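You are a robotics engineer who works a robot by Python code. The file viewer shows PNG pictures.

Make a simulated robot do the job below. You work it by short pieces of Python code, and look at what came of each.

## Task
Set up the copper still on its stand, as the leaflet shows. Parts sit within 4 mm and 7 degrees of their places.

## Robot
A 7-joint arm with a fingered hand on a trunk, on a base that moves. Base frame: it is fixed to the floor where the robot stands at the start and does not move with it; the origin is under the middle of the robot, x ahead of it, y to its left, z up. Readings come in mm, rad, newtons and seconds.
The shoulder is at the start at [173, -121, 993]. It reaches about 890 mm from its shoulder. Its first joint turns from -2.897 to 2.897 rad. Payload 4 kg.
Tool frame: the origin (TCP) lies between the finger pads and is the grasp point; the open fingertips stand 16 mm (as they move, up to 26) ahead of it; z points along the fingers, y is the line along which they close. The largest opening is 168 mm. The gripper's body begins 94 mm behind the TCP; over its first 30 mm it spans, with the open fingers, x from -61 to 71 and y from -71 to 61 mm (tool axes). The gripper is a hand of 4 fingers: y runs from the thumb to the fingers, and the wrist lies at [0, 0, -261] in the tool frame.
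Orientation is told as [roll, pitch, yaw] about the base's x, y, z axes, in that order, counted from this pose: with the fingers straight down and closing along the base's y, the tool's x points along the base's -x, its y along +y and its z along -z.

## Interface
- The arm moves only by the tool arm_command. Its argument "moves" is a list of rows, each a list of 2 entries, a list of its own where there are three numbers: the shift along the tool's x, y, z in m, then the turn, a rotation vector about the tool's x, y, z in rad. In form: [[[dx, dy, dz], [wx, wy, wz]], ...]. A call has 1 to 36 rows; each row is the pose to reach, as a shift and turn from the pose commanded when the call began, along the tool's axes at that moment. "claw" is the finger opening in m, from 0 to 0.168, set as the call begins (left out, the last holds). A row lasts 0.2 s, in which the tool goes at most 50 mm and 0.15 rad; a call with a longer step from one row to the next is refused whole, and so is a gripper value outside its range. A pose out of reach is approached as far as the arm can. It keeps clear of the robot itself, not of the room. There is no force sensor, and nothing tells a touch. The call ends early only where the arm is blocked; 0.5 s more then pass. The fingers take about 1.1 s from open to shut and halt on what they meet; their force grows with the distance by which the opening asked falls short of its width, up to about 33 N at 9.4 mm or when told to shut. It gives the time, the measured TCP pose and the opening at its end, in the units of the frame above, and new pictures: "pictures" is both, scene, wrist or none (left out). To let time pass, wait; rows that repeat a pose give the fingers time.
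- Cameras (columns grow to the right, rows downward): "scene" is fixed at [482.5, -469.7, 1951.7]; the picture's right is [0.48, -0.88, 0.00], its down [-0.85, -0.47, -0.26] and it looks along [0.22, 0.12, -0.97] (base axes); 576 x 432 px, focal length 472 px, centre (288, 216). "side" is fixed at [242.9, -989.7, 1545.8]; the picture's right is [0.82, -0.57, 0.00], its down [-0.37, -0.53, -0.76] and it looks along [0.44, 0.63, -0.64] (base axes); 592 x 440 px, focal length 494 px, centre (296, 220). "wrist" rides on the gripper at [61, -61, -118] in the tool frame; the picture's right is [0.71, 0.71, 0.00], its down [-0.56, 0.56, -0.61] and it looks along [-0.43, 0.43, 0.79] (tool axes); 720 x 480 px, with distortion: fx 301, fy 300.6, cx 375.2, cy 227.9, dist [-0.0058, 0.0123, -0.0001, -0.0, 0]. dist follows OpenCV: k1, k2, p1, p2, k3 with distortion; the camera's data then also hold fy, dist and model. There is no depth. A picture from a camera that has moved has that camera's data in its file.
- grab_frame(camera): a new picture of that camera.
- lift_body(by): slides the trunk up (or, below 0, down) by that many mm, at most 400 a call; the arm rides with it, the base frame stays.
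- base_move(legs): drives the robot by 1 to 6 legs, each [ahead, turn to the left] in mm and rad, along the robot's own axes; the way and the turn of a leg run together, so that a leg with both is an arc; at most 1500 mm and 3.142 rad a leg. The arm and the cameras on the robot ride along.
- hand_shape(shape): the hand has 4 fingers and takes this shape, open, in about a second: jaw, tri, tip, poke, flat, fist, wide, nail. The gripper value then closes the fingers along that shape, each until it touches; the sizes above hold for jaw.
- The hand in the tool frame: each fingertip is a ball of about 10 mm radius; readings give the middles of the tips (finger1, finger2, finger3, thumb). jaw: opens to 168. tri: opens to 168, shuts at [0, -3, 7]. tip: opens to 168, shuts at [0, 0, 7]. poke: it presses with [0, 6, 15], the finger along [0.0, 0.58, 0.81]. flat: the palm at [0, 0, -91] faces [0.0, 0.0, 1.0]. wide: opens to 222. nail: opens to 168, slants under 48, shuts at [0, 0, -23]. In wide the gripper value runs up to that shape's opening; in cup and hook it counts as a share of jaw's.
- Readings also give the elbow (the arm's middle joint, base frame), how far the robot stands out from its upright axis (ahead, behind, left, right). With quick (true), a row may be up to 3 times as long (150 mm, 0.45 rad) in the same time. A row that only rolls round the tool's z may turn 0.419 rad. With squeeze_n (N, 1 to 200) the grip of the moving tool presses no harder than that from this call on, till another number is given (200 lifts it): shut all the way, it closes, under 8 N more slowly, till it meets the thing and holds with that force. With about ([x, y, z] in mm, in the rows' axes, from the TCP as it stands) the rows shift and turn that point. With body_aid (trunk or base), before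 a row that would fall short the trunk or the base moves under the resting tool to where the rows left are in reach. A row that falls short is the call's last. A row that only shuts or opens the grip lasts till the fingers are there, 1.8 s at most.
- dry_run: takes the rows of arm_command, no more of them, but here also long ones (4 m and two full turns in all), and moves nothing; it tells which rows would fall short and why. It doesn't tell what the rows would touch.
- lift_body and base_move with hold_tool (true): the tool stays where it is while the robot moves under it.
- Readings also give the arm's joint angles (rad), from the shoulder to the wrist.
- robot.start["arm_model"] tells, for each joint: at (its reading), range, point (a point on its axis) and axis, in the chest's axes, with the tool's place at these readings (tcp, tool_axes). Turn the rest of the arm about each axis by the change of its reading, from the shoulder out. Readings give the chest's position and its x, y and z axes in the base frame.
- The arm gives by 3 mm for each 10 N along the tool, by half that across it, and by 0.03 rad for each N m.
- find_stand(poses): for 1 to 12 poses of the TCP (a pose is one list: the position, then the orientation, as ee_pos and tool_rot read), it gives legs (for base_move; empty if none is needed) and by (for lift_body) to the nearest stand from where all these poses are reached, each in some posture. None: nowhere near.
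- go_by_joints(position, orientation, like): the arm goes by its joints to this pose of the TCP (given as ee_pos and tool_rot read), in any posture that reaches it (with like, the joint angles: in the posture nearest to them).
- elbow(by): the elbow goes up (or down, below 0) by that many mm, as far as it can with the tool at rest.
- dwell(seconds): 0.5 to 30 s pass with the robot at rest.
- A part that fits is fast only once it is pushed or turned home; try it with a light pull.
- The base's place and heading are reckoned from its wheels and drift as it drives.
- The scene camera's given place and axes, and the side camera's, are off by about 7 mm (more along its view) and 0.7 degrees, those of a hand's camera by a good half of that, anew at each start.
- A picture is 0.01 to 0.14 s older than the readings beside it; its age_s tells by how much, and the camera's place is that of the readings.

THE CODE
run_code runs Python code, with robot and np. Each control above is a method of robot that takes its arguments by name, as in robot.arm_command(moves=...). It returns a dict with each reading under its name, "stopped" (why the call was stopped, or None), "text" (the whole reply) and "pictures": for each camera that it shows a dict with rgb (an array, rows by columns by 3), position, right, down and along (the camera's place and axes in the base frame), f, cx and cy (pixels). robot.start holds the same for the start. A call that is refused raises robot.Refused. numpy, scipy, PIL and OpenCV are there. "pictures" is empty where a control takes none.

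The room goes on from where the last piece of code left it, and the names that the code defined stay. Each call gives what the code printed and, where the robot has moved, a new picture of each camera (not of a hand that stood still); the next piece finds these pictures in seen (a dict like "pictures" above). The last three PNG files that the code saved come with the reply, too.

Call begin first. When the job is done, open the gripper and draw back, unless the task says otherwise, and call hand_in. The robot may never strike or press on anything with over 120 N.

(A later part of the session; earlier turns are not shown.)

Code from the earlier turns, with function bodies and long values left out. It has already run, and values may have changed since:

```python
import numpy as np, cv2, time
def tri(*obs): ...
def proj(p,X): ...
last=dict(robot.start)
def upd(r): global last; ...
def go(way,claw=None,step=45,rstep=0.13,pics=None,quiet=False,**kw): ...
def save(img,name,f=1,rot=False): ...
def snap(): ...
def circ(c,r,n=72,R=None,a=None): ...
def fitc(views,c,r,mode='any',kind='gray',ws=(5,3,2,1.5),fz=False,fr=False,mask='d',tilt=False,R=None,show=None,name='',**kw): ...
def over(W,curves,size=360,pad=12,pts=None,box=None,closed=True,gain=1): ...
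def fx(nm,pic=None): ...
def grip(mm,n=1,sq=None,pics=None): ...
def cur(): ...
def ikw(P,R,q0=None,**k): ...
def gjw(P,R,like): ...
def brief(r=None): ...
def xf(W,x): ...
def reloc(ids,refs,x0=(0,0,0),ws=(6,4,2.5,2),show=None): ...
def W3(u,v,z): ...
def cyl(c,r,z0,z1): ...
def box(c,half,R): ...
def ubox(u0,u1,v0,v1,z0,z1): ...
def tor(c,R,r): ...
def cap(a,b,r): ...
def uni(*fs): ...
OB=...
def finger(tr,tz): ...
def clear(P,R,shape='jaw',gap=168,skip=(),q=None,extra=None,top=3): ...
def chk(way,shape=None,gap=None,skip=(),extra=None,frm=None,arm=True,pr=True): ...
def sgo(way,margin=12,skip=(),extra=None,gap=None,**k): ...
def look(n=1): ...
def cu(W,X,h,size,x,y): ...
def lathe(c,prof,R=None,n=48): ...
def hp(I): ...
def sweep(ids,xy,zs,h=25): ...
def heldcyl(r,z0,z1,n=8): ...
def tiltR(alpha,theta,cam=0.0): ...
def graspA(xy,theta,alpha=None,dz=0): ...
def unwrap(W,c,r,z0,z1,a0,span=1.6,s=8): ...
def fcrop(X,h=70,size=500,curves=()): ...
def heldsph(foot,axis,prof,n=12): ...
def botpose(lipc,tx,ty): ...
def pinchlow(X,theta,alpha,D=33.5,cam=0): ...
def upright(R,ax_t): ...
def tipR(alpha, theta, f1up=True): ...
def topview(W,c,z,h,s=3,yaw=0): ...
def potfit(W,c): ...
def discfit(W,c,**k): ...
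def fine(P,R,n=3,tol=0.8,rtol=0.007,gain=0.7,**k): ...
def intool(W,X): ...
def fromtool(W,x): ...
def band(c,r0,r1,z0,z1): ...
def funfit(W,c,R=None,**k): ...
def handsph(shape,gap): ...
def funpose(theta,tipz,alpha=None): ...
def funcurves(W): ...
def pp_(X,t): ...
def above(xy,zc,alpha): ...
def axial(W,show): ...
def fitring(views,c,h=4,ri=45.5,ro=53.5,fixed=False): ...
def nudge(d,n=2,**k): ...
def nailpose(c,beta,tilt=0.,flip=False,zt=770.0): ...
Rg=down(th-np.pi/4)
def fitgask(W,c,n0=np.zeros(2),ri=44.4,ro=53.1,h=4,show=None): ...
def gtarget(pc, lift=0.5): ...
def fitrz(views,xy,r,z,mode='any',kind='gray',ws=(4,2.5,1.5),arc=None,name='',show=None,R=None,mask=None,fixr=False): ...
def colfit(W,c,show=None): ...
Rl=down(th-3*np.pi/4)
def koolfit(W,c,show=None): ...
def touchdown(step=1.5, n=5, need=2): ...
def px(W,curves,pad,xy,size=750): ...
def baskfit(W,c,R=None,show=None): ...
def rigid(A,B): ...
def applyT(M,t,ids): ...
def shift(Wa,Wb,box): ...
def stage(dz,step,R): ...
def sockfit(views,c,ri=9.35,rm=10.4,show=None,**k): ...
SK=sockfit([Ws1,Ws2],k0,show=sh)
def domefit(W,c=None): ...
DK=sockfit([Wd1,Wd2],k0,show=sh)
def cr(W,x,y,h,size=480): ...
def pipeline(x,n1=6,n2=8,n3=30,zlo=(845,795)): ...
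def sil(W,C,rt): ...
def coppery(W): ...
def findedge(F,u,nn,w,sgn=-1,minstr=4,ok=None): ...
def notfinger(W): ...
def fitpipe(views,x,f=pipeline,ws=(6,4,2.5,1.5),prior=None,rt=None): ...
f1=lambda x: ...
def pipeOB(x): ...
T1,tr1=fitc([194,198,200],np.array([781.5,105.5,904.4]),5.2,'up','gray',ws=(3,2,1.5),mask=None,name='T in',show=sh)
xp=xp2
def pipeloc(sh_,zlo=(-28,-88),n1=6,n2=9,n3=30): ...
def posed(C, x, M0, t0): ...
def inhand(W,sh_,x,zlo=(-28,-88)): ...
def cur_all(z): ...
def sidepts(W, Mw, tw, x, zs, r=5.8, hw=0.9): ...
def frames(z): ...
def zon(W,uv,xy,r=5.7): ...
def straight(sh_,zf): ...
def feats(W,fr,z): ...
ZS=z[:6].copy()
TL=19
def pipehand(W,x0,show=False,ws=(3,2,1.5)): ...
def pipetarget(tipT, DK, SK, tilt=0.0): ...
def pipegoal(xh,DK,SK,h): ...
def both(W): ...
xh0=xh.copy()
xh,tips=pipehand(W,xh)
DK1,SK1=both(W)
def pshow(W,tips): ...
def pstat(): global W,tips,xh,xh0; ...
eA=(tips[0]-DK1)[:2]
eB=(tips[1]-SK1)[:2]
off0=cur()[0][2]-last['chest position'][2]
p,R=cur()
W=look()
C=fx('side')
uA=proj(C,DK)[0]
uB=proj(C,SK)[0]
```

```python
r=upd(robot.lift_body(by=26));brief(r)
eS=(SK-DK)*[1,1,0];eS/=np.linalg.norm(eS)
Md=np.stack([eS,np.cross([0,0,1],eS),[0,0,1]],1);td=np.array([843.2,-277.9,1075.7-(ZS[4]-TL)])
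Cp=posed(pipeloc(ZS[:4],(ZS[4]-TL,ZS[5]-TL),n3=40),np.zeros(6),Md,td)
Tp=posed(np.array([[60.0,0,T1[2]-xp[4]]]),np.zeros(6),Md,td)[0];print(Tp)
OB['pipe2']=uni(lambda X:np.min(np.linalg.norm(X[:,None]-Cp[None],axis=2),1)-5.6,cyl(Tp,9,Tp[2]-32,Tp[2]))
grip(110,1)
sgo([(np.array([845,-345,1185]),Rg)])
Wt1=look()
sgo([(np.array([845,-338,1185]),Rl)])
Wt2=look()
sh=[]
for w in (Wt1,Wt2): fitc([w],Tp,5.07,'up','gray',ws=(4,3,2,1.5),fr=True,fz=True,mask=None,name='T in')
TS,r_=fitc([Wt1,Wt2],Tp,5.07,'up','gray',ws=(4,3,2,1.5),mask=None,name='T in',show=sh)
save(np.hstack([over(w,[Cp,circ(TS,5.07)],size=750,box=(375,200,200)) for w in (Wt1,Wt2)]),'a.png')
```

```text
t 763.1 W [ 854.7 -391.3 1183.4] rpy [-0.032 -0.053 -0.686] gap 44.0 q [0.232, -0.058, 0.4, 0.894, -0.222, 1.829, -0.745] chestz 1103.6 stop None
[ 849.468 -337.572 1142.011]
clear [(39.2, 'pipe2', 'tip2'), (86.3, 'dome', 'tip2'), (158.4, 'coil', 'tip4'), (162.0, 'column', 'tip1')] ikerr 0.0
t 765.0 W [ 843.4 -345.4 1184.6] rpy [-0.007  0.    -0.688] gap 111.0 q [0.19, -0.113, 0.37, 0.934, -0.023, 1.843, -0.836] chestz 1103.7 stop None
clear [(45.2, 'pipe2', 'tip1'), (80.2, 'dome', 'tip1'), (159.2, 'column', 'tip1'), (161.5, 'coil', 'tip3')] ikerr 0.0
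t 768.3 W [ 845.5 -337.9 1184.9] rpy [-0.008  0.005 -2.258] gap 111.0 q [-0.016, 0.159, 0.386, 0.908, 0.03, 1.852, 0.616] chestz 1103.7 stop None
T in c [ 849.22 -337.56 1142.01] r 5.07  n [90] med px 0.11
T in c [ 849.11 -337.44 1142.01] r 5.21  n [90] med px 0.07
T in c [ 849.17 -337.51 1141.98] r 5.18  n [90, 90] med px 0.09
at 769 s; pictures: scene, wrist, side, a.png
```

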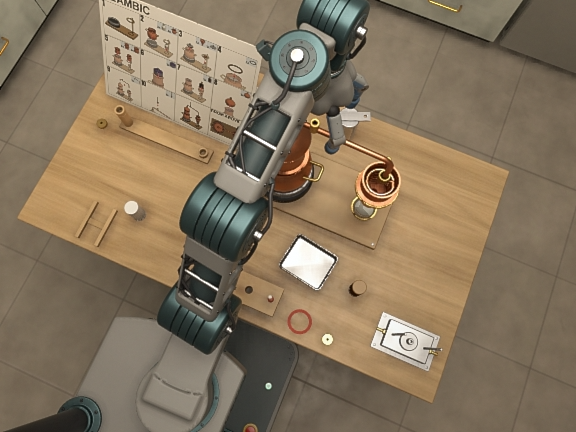

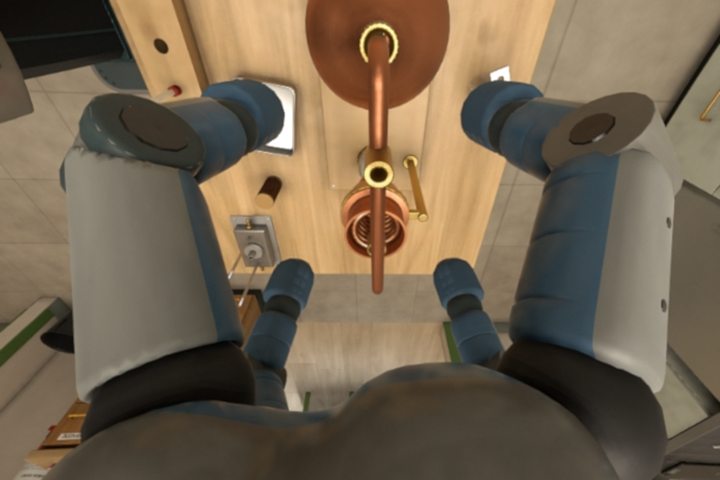

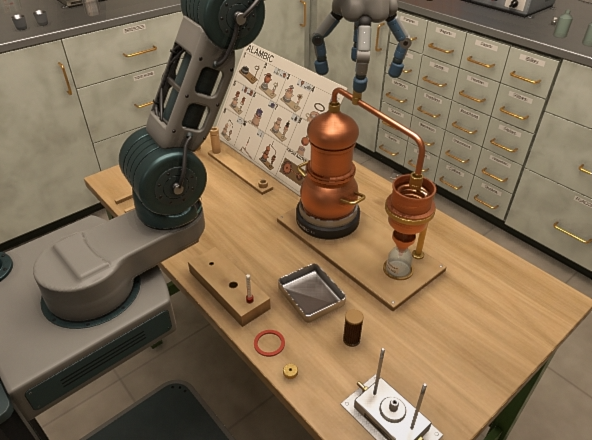

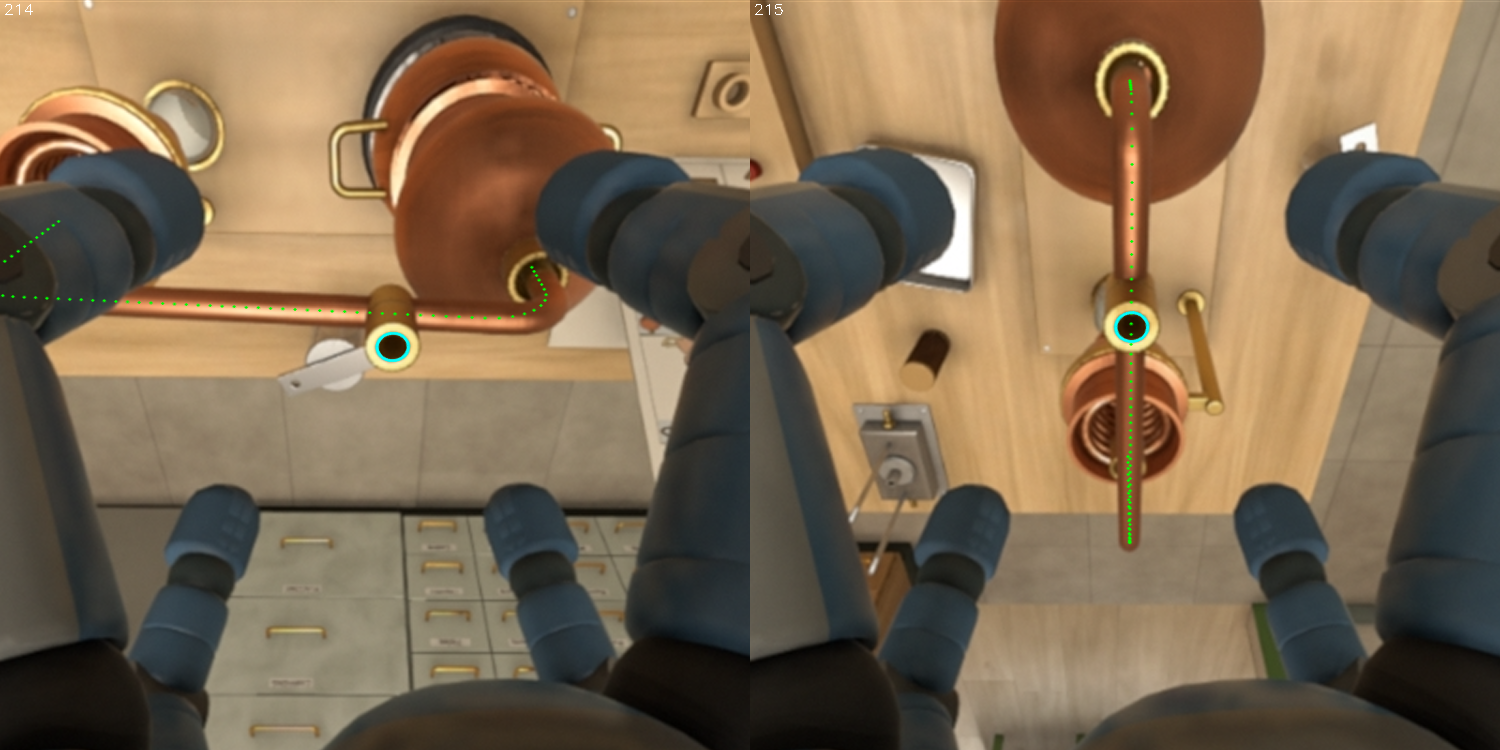

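```python
tm=np.array([545.9,-403.5,867.3])
grip(70,1)
way=[(np.array([790,-350,1190]),Rl),(np.array([700,-380,1120]),Rl),(np.array([600,-400,1000]),Rl),(tm+[0,0,45],Rl,25)]
sgo(way)
Wh1=look()
sgo([(np.array([556,-350,895]),Rl)])
Wh2=look()
ax=np.array([tm-[0,0,s] for s in np.arange(0,75,5)])
save(np.hstack([over(w,[ax],size=750,pad=25) for w in (Wh1,Wh2)]),'a.png')
```

```text
clear [(33.5, 'pipe2', 'tip1'), (44.9, 'thermo', 'tip2'), (84.4, 'dome', 'tip1'), (105.3, 'rack', 'tip1')] ikerr 0.0
t 773.7 W [ 547.1 -404.8  912.1] rpy [ 0.003  0.002 -2.254] gap 70.5 q [-0.564, 1.573, -0.133, 2.58, -0.003, 0.693, -0.222] chestz 1105.9 stop None
clear [(19.2, 'thermo', 'tip3'), (88.0, 'rack', 'tip3'), (97.6, 'tray', 'tip2'), (118.0, 'table', 'tip1')] ikerr 0.0
t 774.8 W [ 556.2 -351.1  896.2] rpy [ 0.003 -0.004 -2.255] gap 70.5 q [-0.794, 1.583, -0.054, 2.576, 0.005, 0.616, -0.007] chestz 1105.9 stop None
at 775 s; pictures: scene, wrist, side, a.png
```

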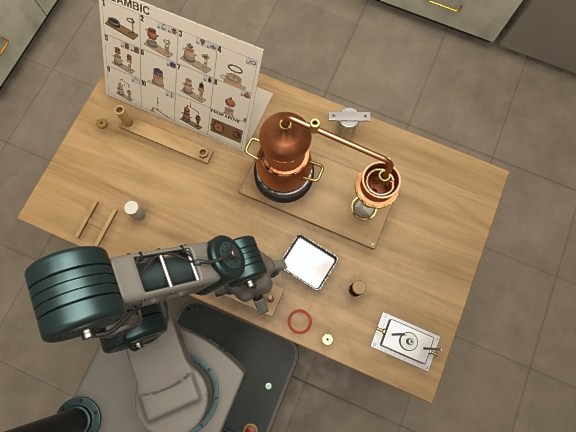

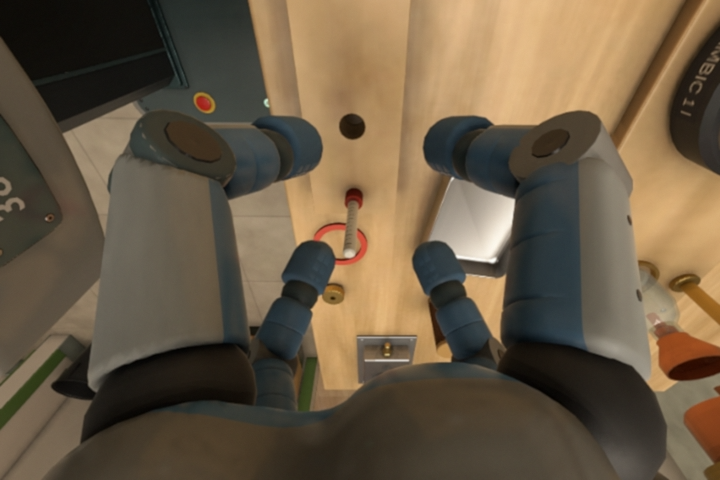

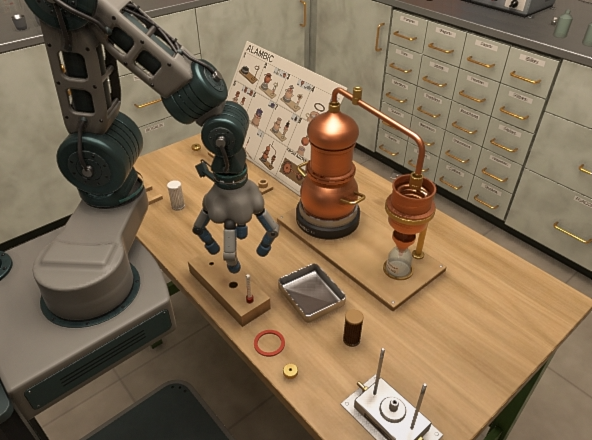

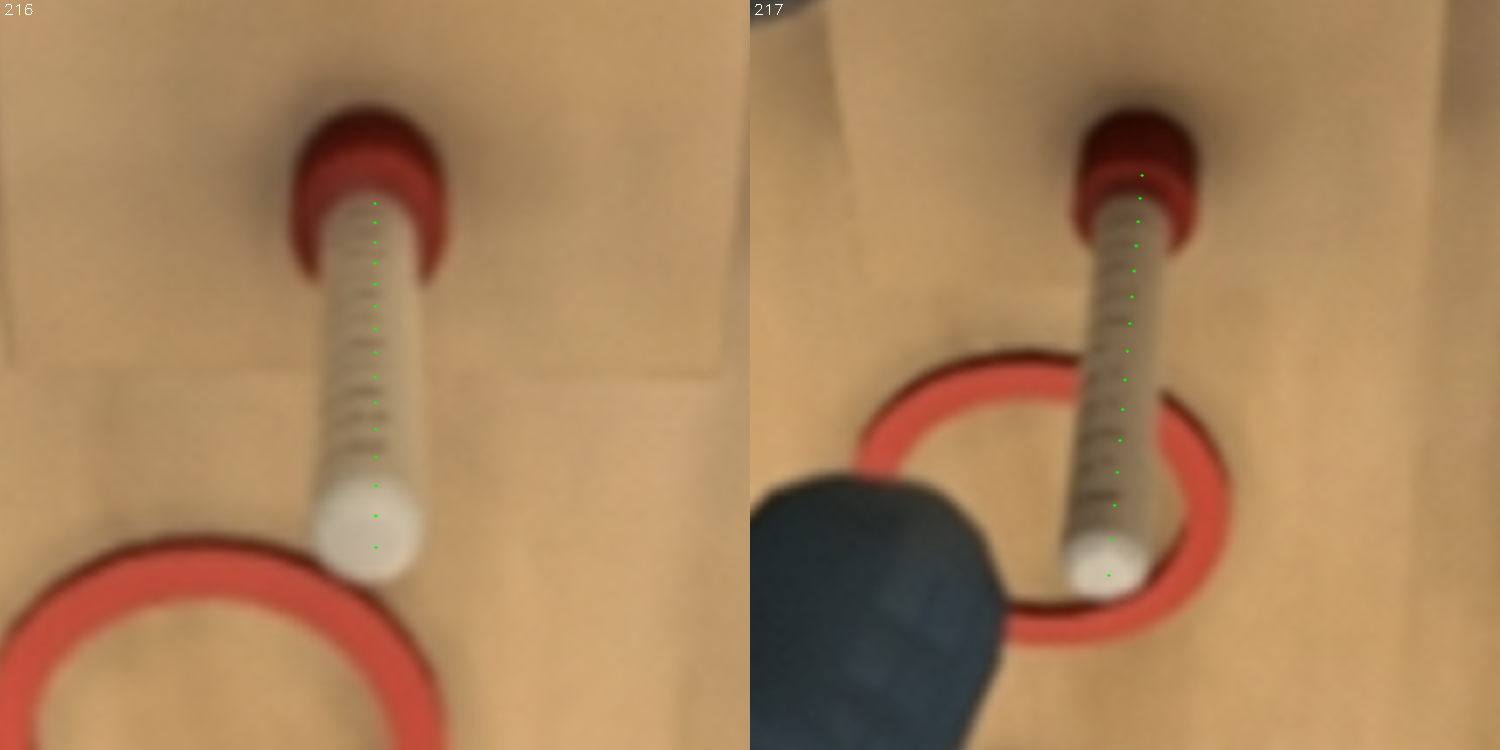

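```python
sgo([(np.array([553,-370,912]),Rl),(np.array([530,-403,905]),Rg)])
Wh3=look()
save(np.hstack([over(w,[ax],size=750,pad=25) for w in (Wh3,)]),'a.png')
```

```text
clear [(22.5, 'thermo', 'tip3'), (94.5, 'rack', 'tip4'), (104.0, 'tray', 'tip2'), (124.5, 'table', 'tip1')] ikerr 0.0
t 778.4 W [ 529.6 -401.7  904.7] rpy [ 0.     0.002 -0.679] gap 70.6 q [-1.063, 2.039, 0.124, 2.321, 0.0, 0.7, -1.766] chestz 1106.2 stop None
at 779 s; pictures: scene, wrist, side, a.png
```

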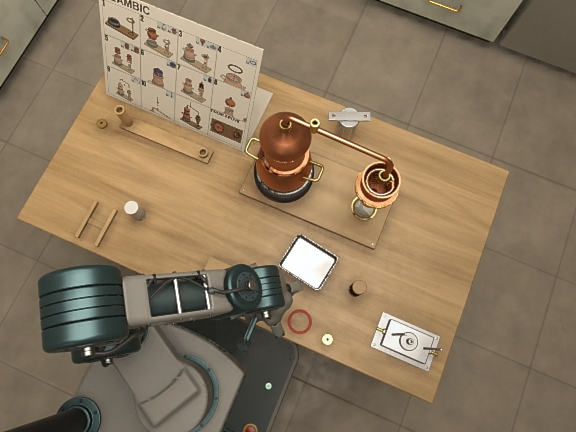

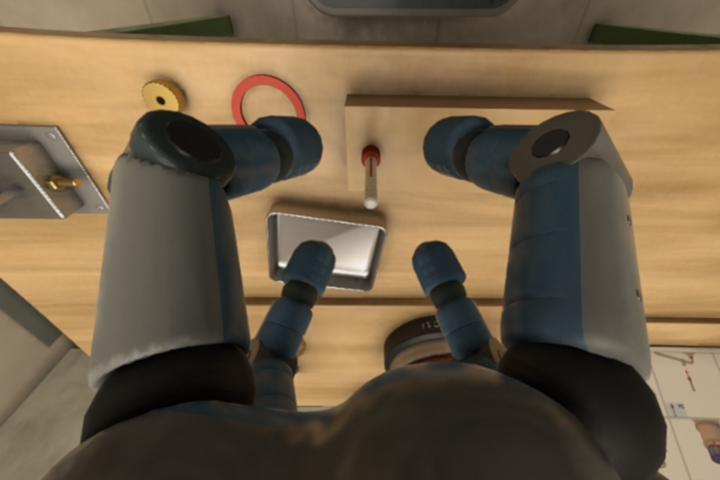

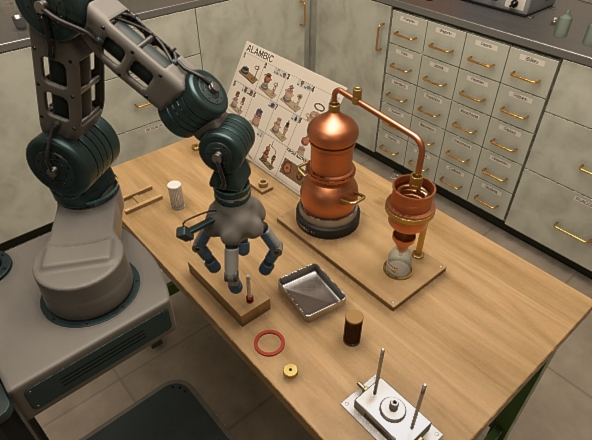

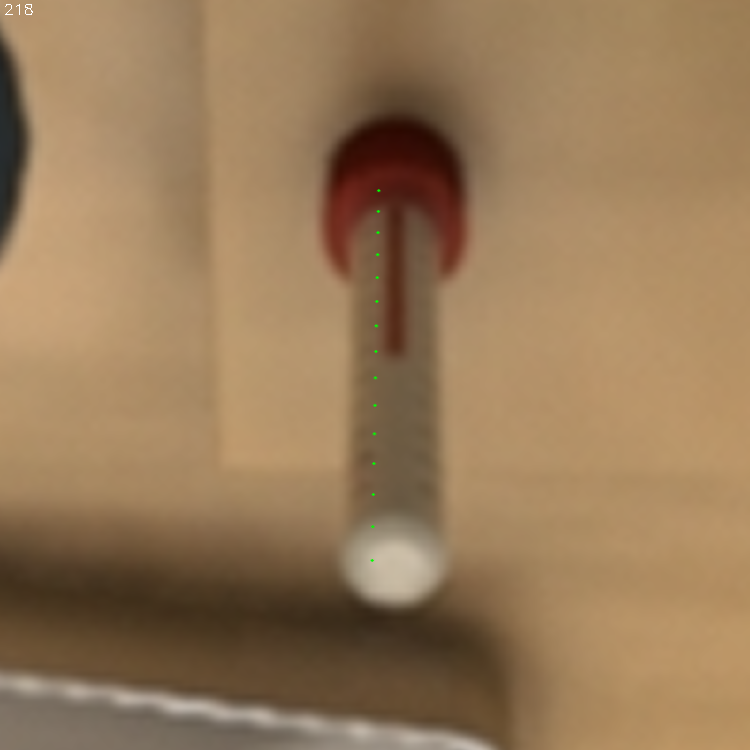

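```python
P_=lambda w,x,y:px(w,[ax],25,(x,y))
top,e=tri((Wh1,*P_(Wh1,368,537)),(Wh2,*P_(Wh2,1106-750,575)),(Wh3,*P_(Wh3,394,570)));print(top,e)
ct_,e=tri((Wh1,*P_(Wh1,369,228)),(Wh2,*P_(Wh2,1135-750,213)),(Wh3,*P_(Wh3,395,230)));print(ct_,e)
for w,wid,cw in ((Wh1,110,160),(Wh2,86,125),(Wh3,104,145)):
    k=np.linalg.norm(proj(w,top+w['right']*1)[0]-proj(w,top)[0]);k2=np.linalg.norm(proj(w,ct_+w['right']*1)[0]-proj(w,ct_)[0])
    sc=np.linalg.norm(P_(w,100,0)-P_(w,0,0))/100;print('rod dia',wid*sc/k,'collar dia',cw*sc/k2)
txy=(top[:2]+ct_[:2])/2
print([zon(w,P_(w,x,y),txy,r=7.3) for w,x,y in ((Wh1,368,105),(Wh2,1140-750,107),(Wh3,397,117))])
```

```text
[ 545.447 -401.767  869.166] [0.3, 0.3, 0.0]
[ 545.316 -401.907  807.939] [0.1, 0.2, 0.2]
rod dia 7.937991075153085 collar dia 14.700013762890357
rod dia 8.02087362485249 collar dia 14.510234940120958
rod dia 8.281709631071658 collar dia 14.592399541529396
[np.float64(796.454474266548), np.float64(796.5233944687809), np.float64(796.4670833511318)]
at 779 s; pictures: none, as the robot has not moved
```

```python
TM=np.array([*txy,869.2])
OB['thermo']=uni(cyl(TM,4,790,869.2),cyl(TM,7.3,790,808))
grip(36,1,sq=6)
Pg=np.array([*txy,828.])
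sgo([(np.array([*txy,905]),Rg,15),(np.array([*txy,895]),Rg,15)],margin=8)
fine(np.array([*txy,895]),Rg,n=2)
sgo([(Pg,Rg,8),(Pg,Rg,8)],margin=4)
fine(Pg,Rg,n=3,tol=.6)
Wg0=look()
ax=np.array([[*txy,zz] for zz in np.arange(796.5,870,6.06)])
save(over(Wg0,[ax,circ(np.array([*txy,808]),7.3),circ(TM,4)],size=900,box=(373,235,85)),'a.png')
```

```text
clear [(20.5, 'thermo', 'tip1'), (88.0, 'rack', 'tip1'), (107.3, 'tray', 'tip3'), (118.0, 'table', 'tip1')] ikerr 0.0
t 781.0 W [ 544.8 -402.5  894.8] rpy [-0.     0.003 -0.681] gap 35.6 q [-1.047, 1.986, 0.176, 2.297, 0.002, 0.672, -1.728] chestz 1106.2 stop None
fine err [-0.6 -0.1 -0.2] [1. 1. 2.] gap 35.6 n 1
clear [(13.4, 'thermo', 'tip2'), (21.0, 'rack', 'tip1'), (51.0, 'table', 'tip1'), (58.3, 'tray', 'tip3')] ikerr 0.0
t 783.6 W [ 545.2 -400.6  826.6] rpy [ 0.     0.005 -0.689] gap 35.6 q [-1.023, 1.962, 0.389, 2.327, 0.0, 0.428, -1.721] chestz 1106.2 stop None
fine err [-1.  -0.3 -0.1] [ 0.  1. -6.] gap 35.6 n 2
at 785 s; pictures: scene, wrist, side, a.png
```

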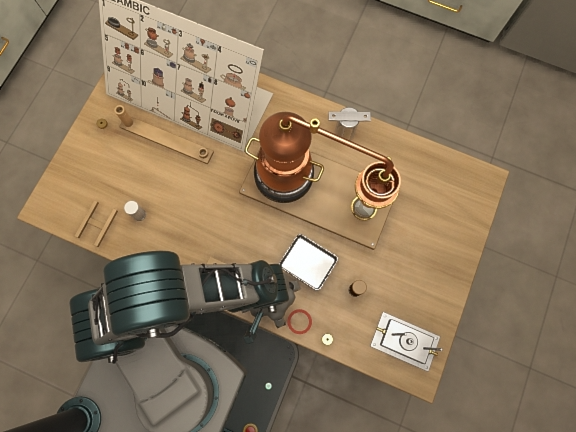

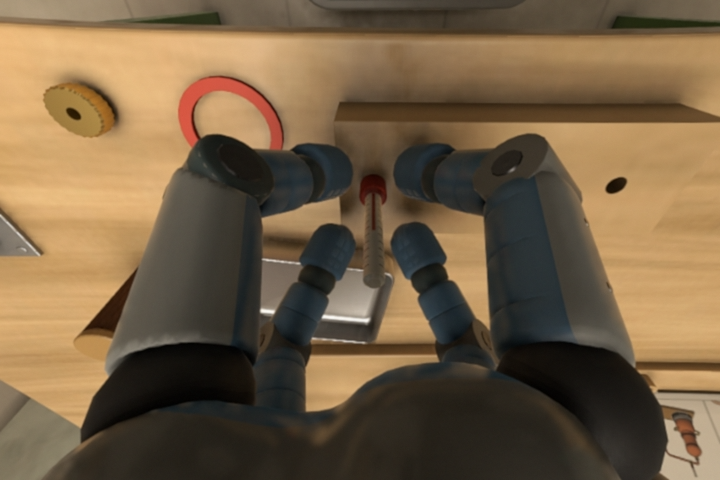

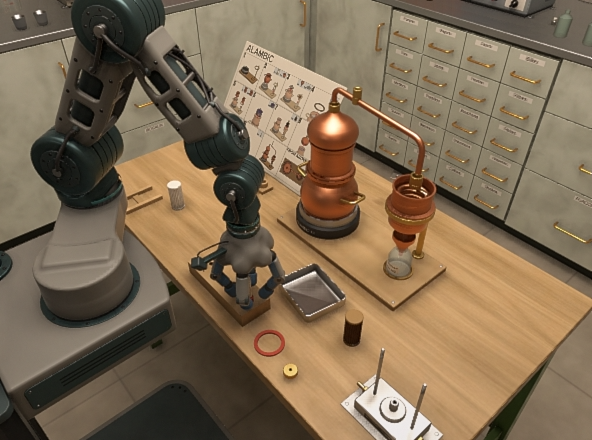

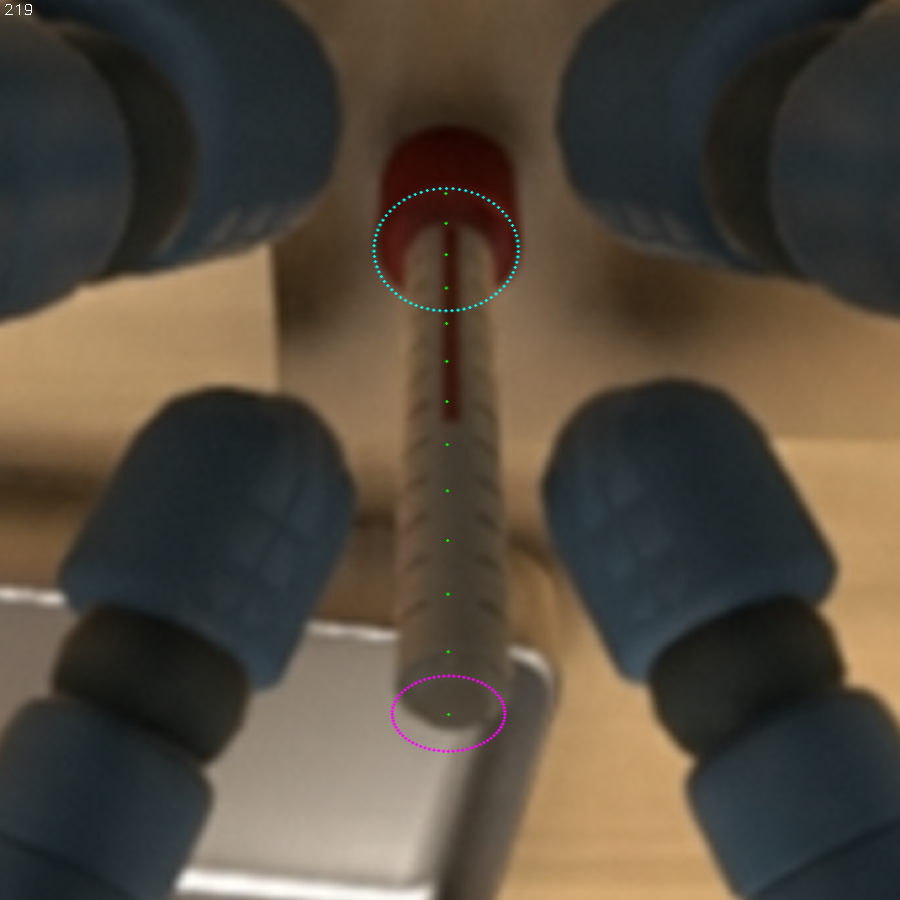

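```python
nudge([0.7,0.5,0],2);print(cur()[0]-Pg)
Wg0=snap()
grip(0,3,sq=6)
print(last['fingertips'],last['finger_gap'])
Wg1=look()
save(np.hstack([over(w,[ax,circ(TM-[0,0,2],4)],size=750,box=(373,235,85)) for w in (Wg0,Wg1)]),'a.png')
```

```text
[ 0.32  -0.875  0.011]
[[10.8, -0.1, 7.2], [-0.2, 12.6, 6.9], [-12.1, 0.2, 5.5], [-0.2, -11.0, 5.8]] 1.7
at 788 s; pictures: scene, wrist, side, a.png
```

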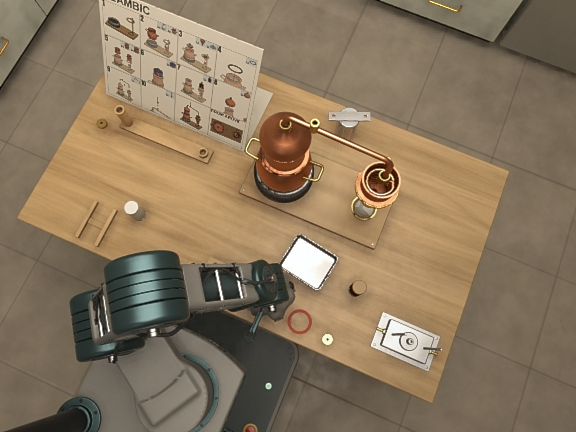

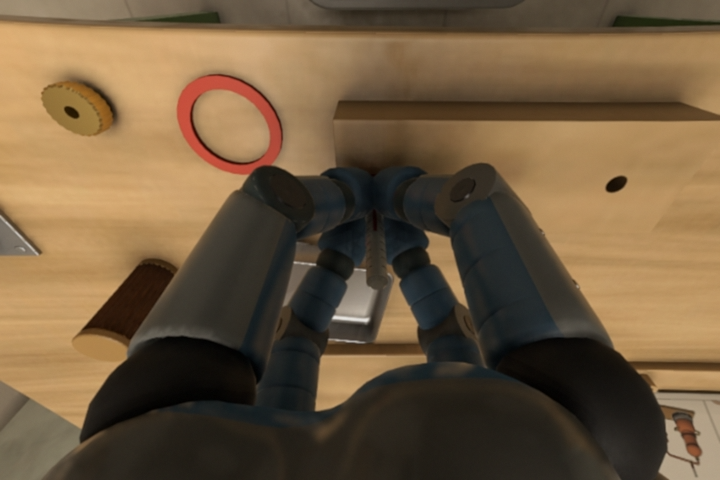

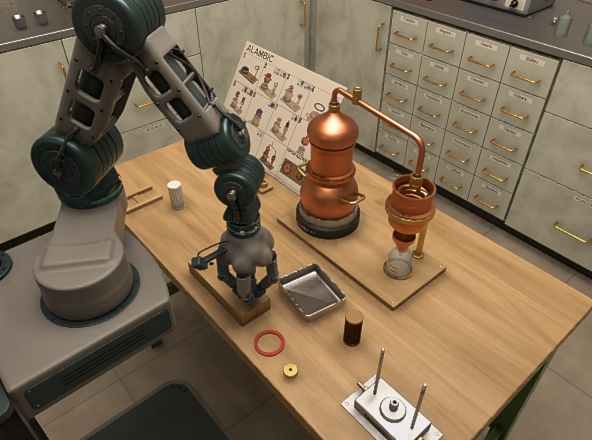

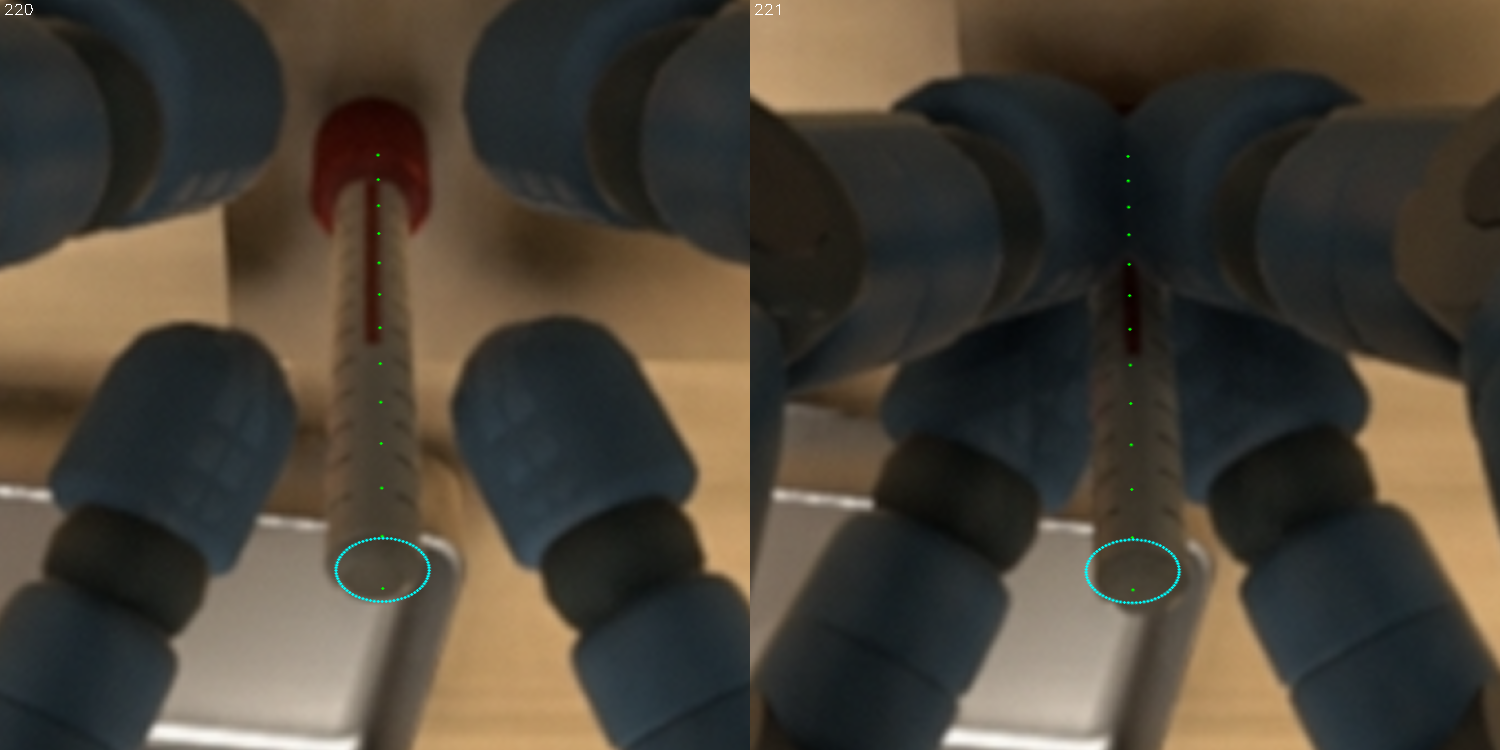

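```python
OB.pop('thermo',None)
p,R=cur()
go([(p+[0,0,39],R,3),(p+[0,0,80],R,10),(p+[0,0,80],R,10)])
Wg2=look()
print(last['fingertips'],last['finger_gap'])
C=fx('side');c=cur()[0];u=proj(C,c-[0,0,15])[0]
axt=np.array([[0,0,s] for s in np.arange(-40,70,5.)])
save(np.hstack([over(Wg2,[np.array([fromtool(Wg2,a) for a in axt])],size=750,box=(373,220,85)),over(C,[np.array([fromtool(Wg2,a) for a in axt])],size=750,box=(*u,35))]),'a.png')
```

```text
t 792.6 W [ 545.4 -401.2  908.2] rpy [-0.001  0.002 -0.69 ] gap 2.4 q [-1.018, 1.957, 0.124, 2.304, 0.002, 0.717, -1.721] chestz 1106.2 stop None
[[10.8, -0.1, 7.2], [-0.2, 12.6, 6.9], [-12.1, 0.2, 5.5], [-0.2, -11.0, 5.8]] 2.3
at 793 s; pictures: scene, wrist, side, a.png
```

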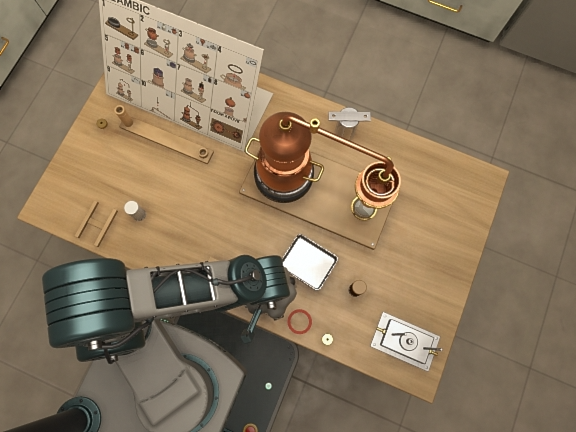

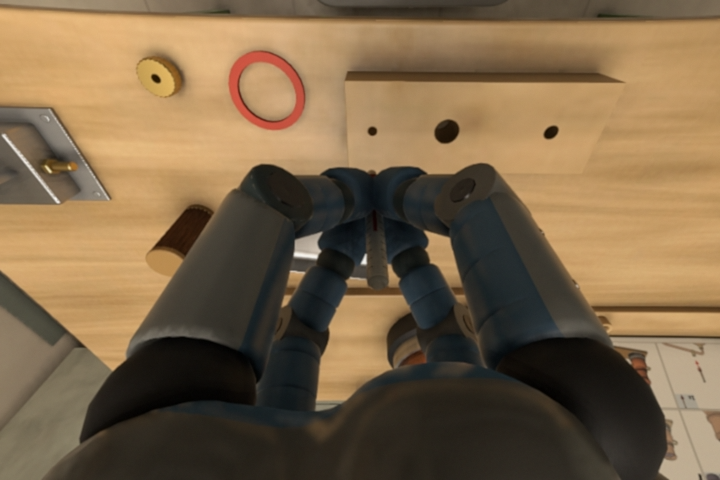

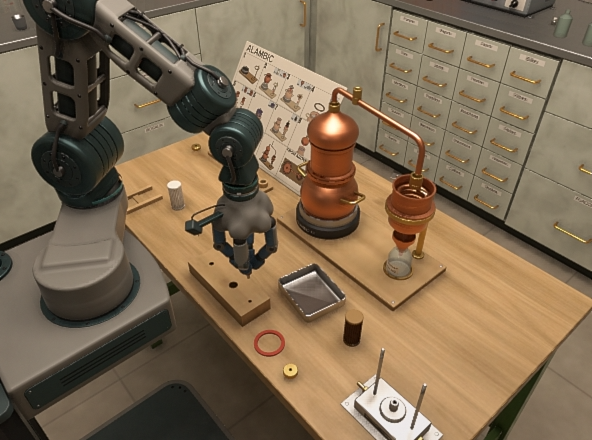

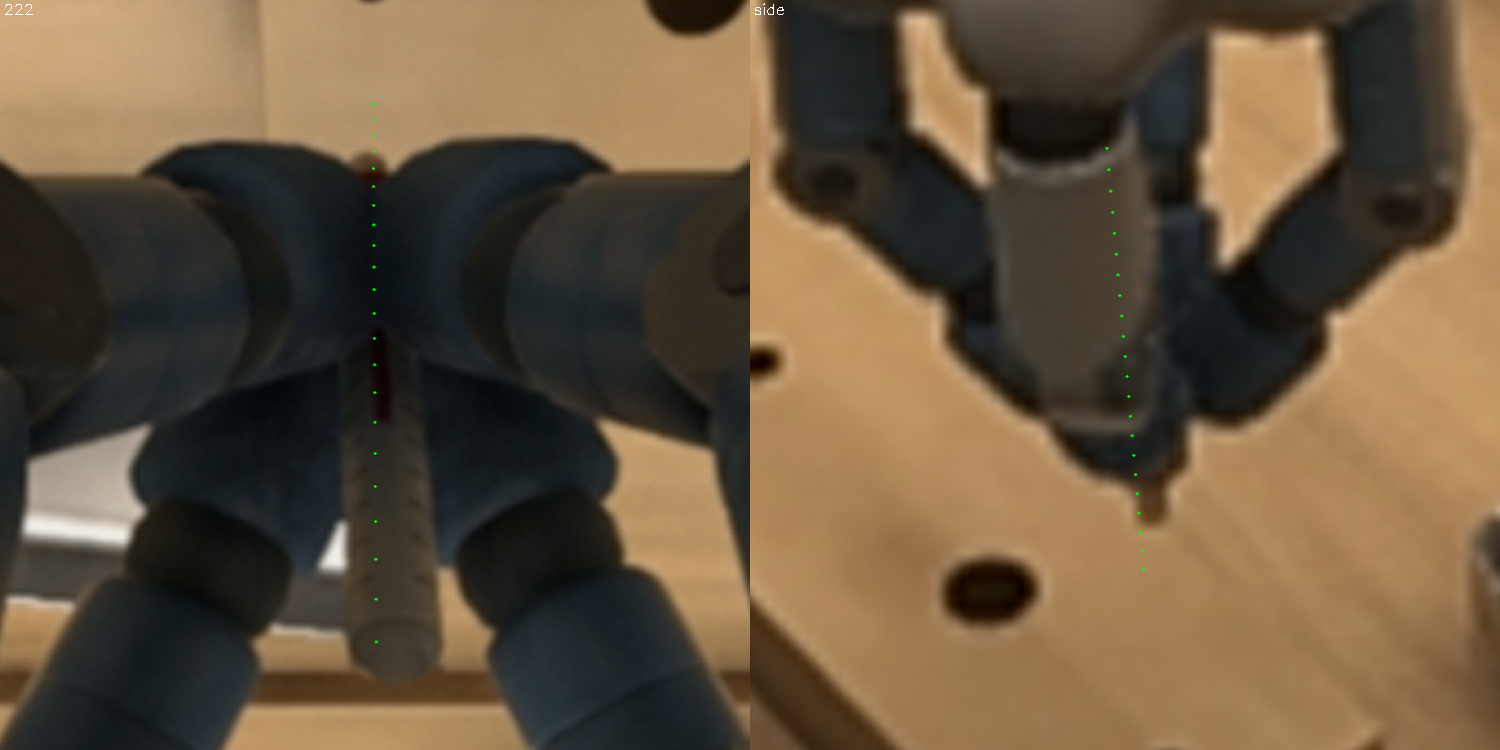

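```python
tipt=np.array([-1.27,0.14,49.])
HS=np.array([[0,0,s,r_] for s,r_ in ((-38,4),(25,7.3),(38,3),(46,3))],float)
Pa=TS+[0,0,22]-Rg@tipt
way=[(np.array([580,-400,1020]),Rg,30),(np.array([740,-360,Pa[2]]),Rg,30),(Pa,Rg,20),(Pa,Rg,20)]
print(Pa)
sgo(way,extra=HS,skip=('table',))
W=look()
def tshow(W):
    C=fx('side');u=proj(C,TS+[0,0,15])[0]
    axw=np.array([fromtool(W,a) for a in axt])
    save(np.hstack([over(W,[axw,circ(TS,5.15)],size=750,box=(373,215,85),gain=1.5),over(C,[],size=750,box=(*u,25))]),'a.png')
t_=fitc([W],TS,5.15,'up','gray',ws=(3,2,1.5),fr=True,fz=True,mask=None,name='T')[0];print(intool(W,t_))
tshow(W)
```

```text
[ 848.092 -336.817 1212.976]
clear [(22.0, 'pipe2', 'held'), (76.6, 'rack', 'held'), (88.9, 'dome', 'held'), (110.8, 'tray', 'held')] ikerr 0.1
t 797.9 W [ 846.5 -337.6 1213.1] rpy [ 0.002 -0.003 -0.679] gap 2.7 q [-0.141, 0.332, 0.51, 0.613, -0.002, 2.014, -0.979] chestz 1106.6 stop None
T c [ 848.37 -337.98 1141.98] r 5.15  n [90] med px 0.03
[-1.784  0.454 71.019]
at 799 s; pictures: scene, wrist, side, a.png
```

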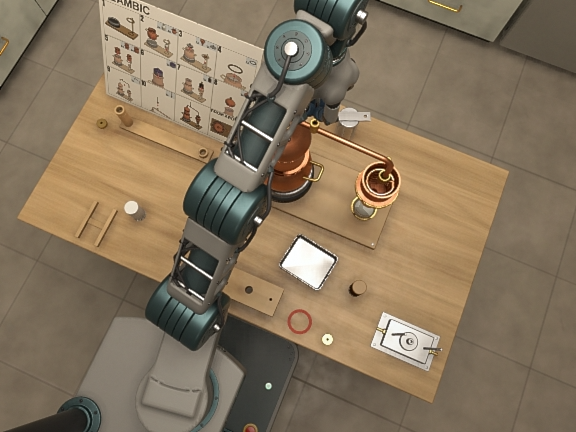

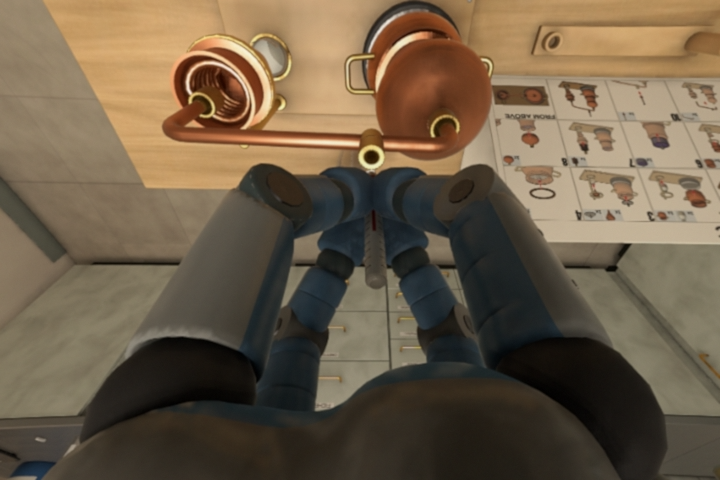

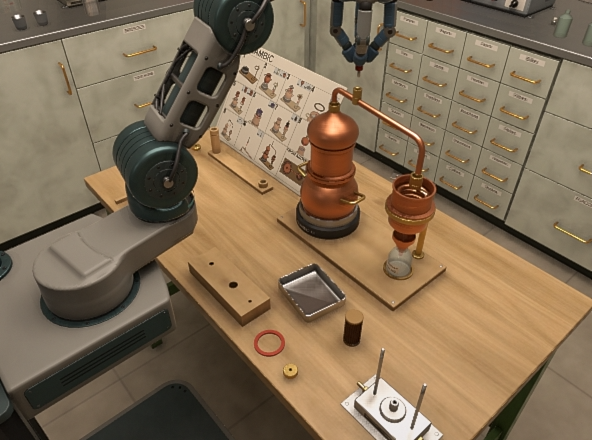

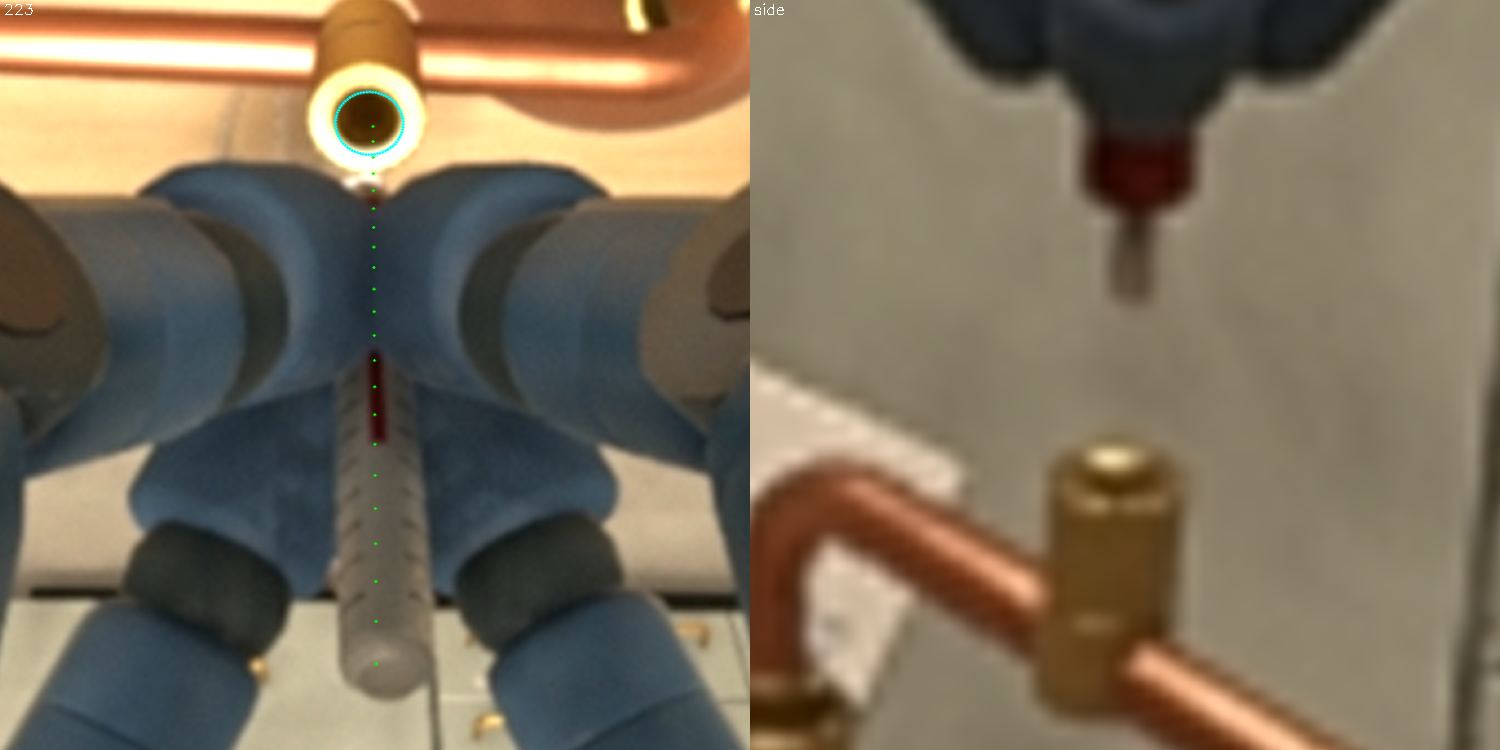

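```python
TS2=np.array([848.7,-337.8,1142.0])
Pf=TS2-Rg@tipt   # tip at mouth level
W,e=stage(5,5,Rg)
fine(Pf+[0,0,5],Rg,n=2,tol=.8)
W=look();tshow(W)
t_=fitc([W],TS2,5.15,'up','gray',ws=(3,2,1.5),fr=True,fz=True,mask=None,name='T',arc=('near',1.6))[0];print(intool(W,t_))
```

```text
5 err [0.2 0.4 1.2] rot [-0. -4.  4.] None
fine err [-0.1  1.1  0.3] [-0. -4.  4.] gap 2.5 n 1
T c [ 848.79 -337.7  1142.  ] r 5.15  n [44] med px 0.24
[-1.824 -0.231 54.209]
at 803 s; pictures: scene, wrist, side, a.png
```

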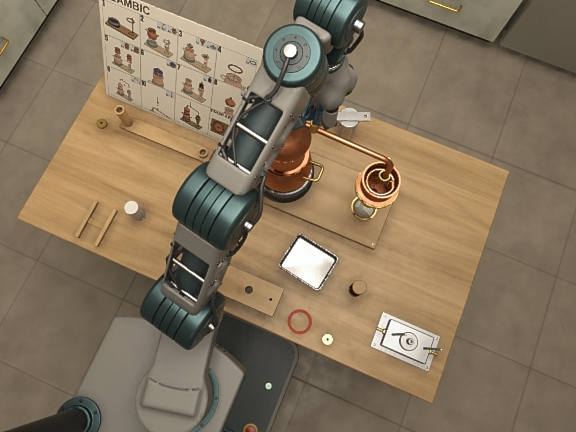

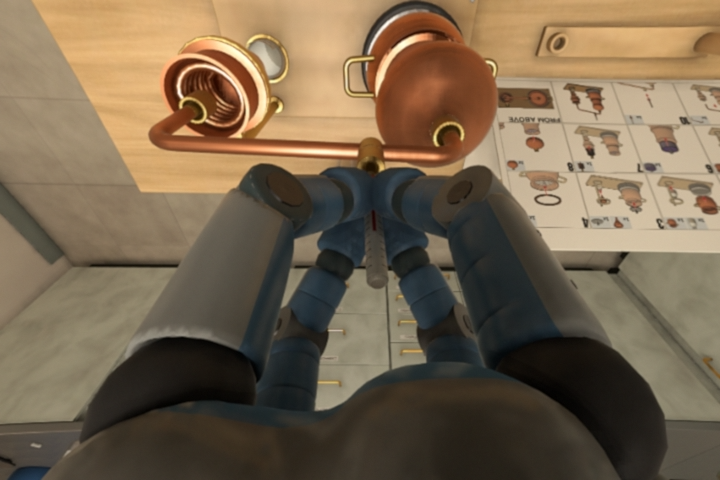

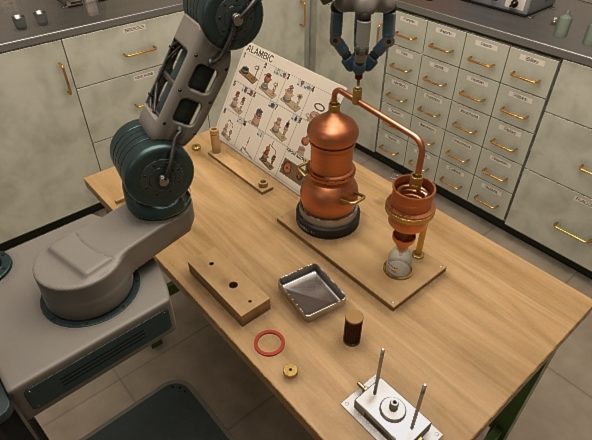

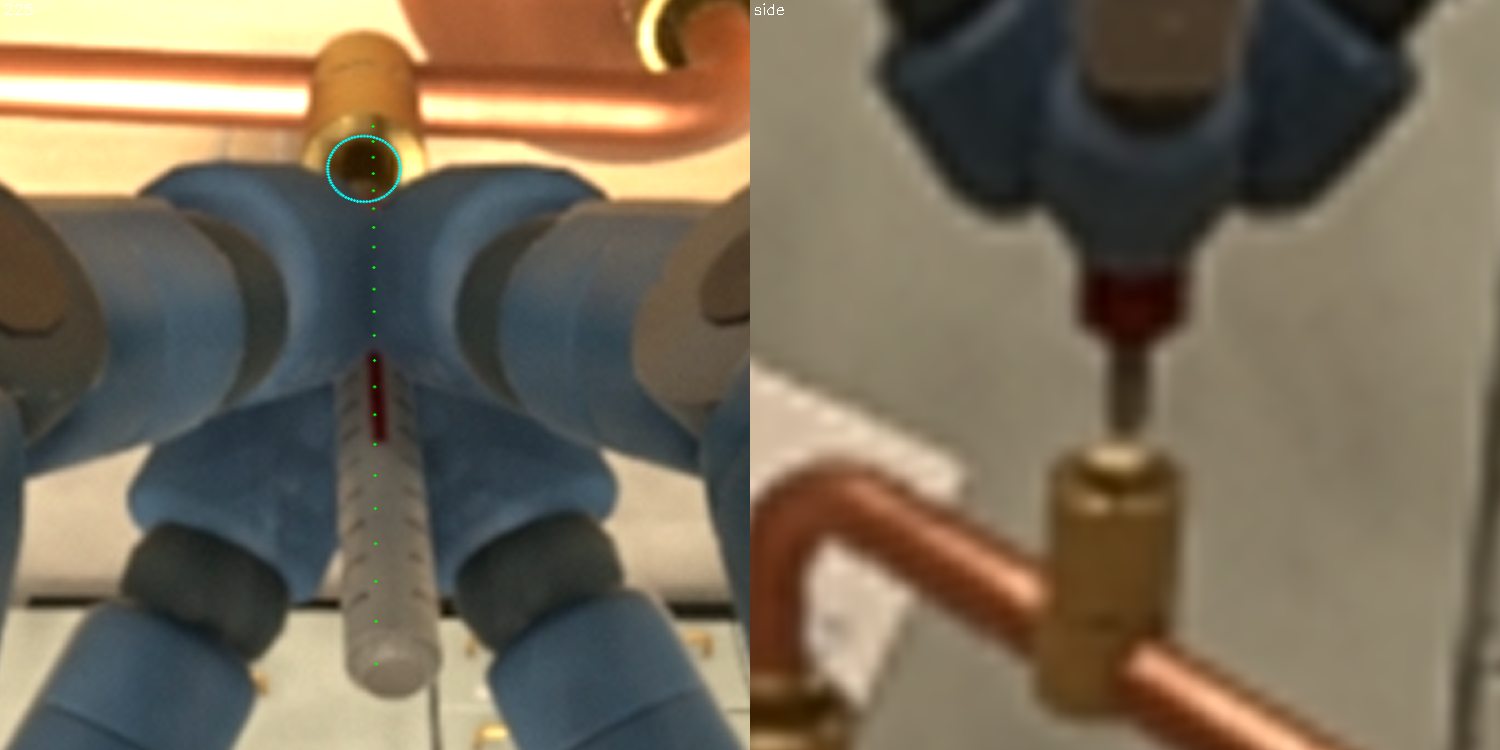

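```python
Wr0=W
nudge([-0.5,0.4,-2.5],2)
p0=cur()[0].copy();Pf[:2]=p0[:2];print(p0-Pf)
for dz in (-6,-13):
    W,e=stage(dz,2.5,Rg);s=shift(Wr0,W,(362,262,392,294));print(s)
    if e[2]>2 or s[1]>3: break
tshow(W)
```

```text
[0.   0.   1.81]
-6 err [-1.2 -0.4  1.2] rot [-5.  3. -4.] None
[1.77 2.77 0.6 ]
-13 err [ 0.7 -0.1  0. ] rot [3. 5. 3.] None
[2.63 3.43 0.51]
at 807 s; pictures: scene, wrist, side, a.png
```

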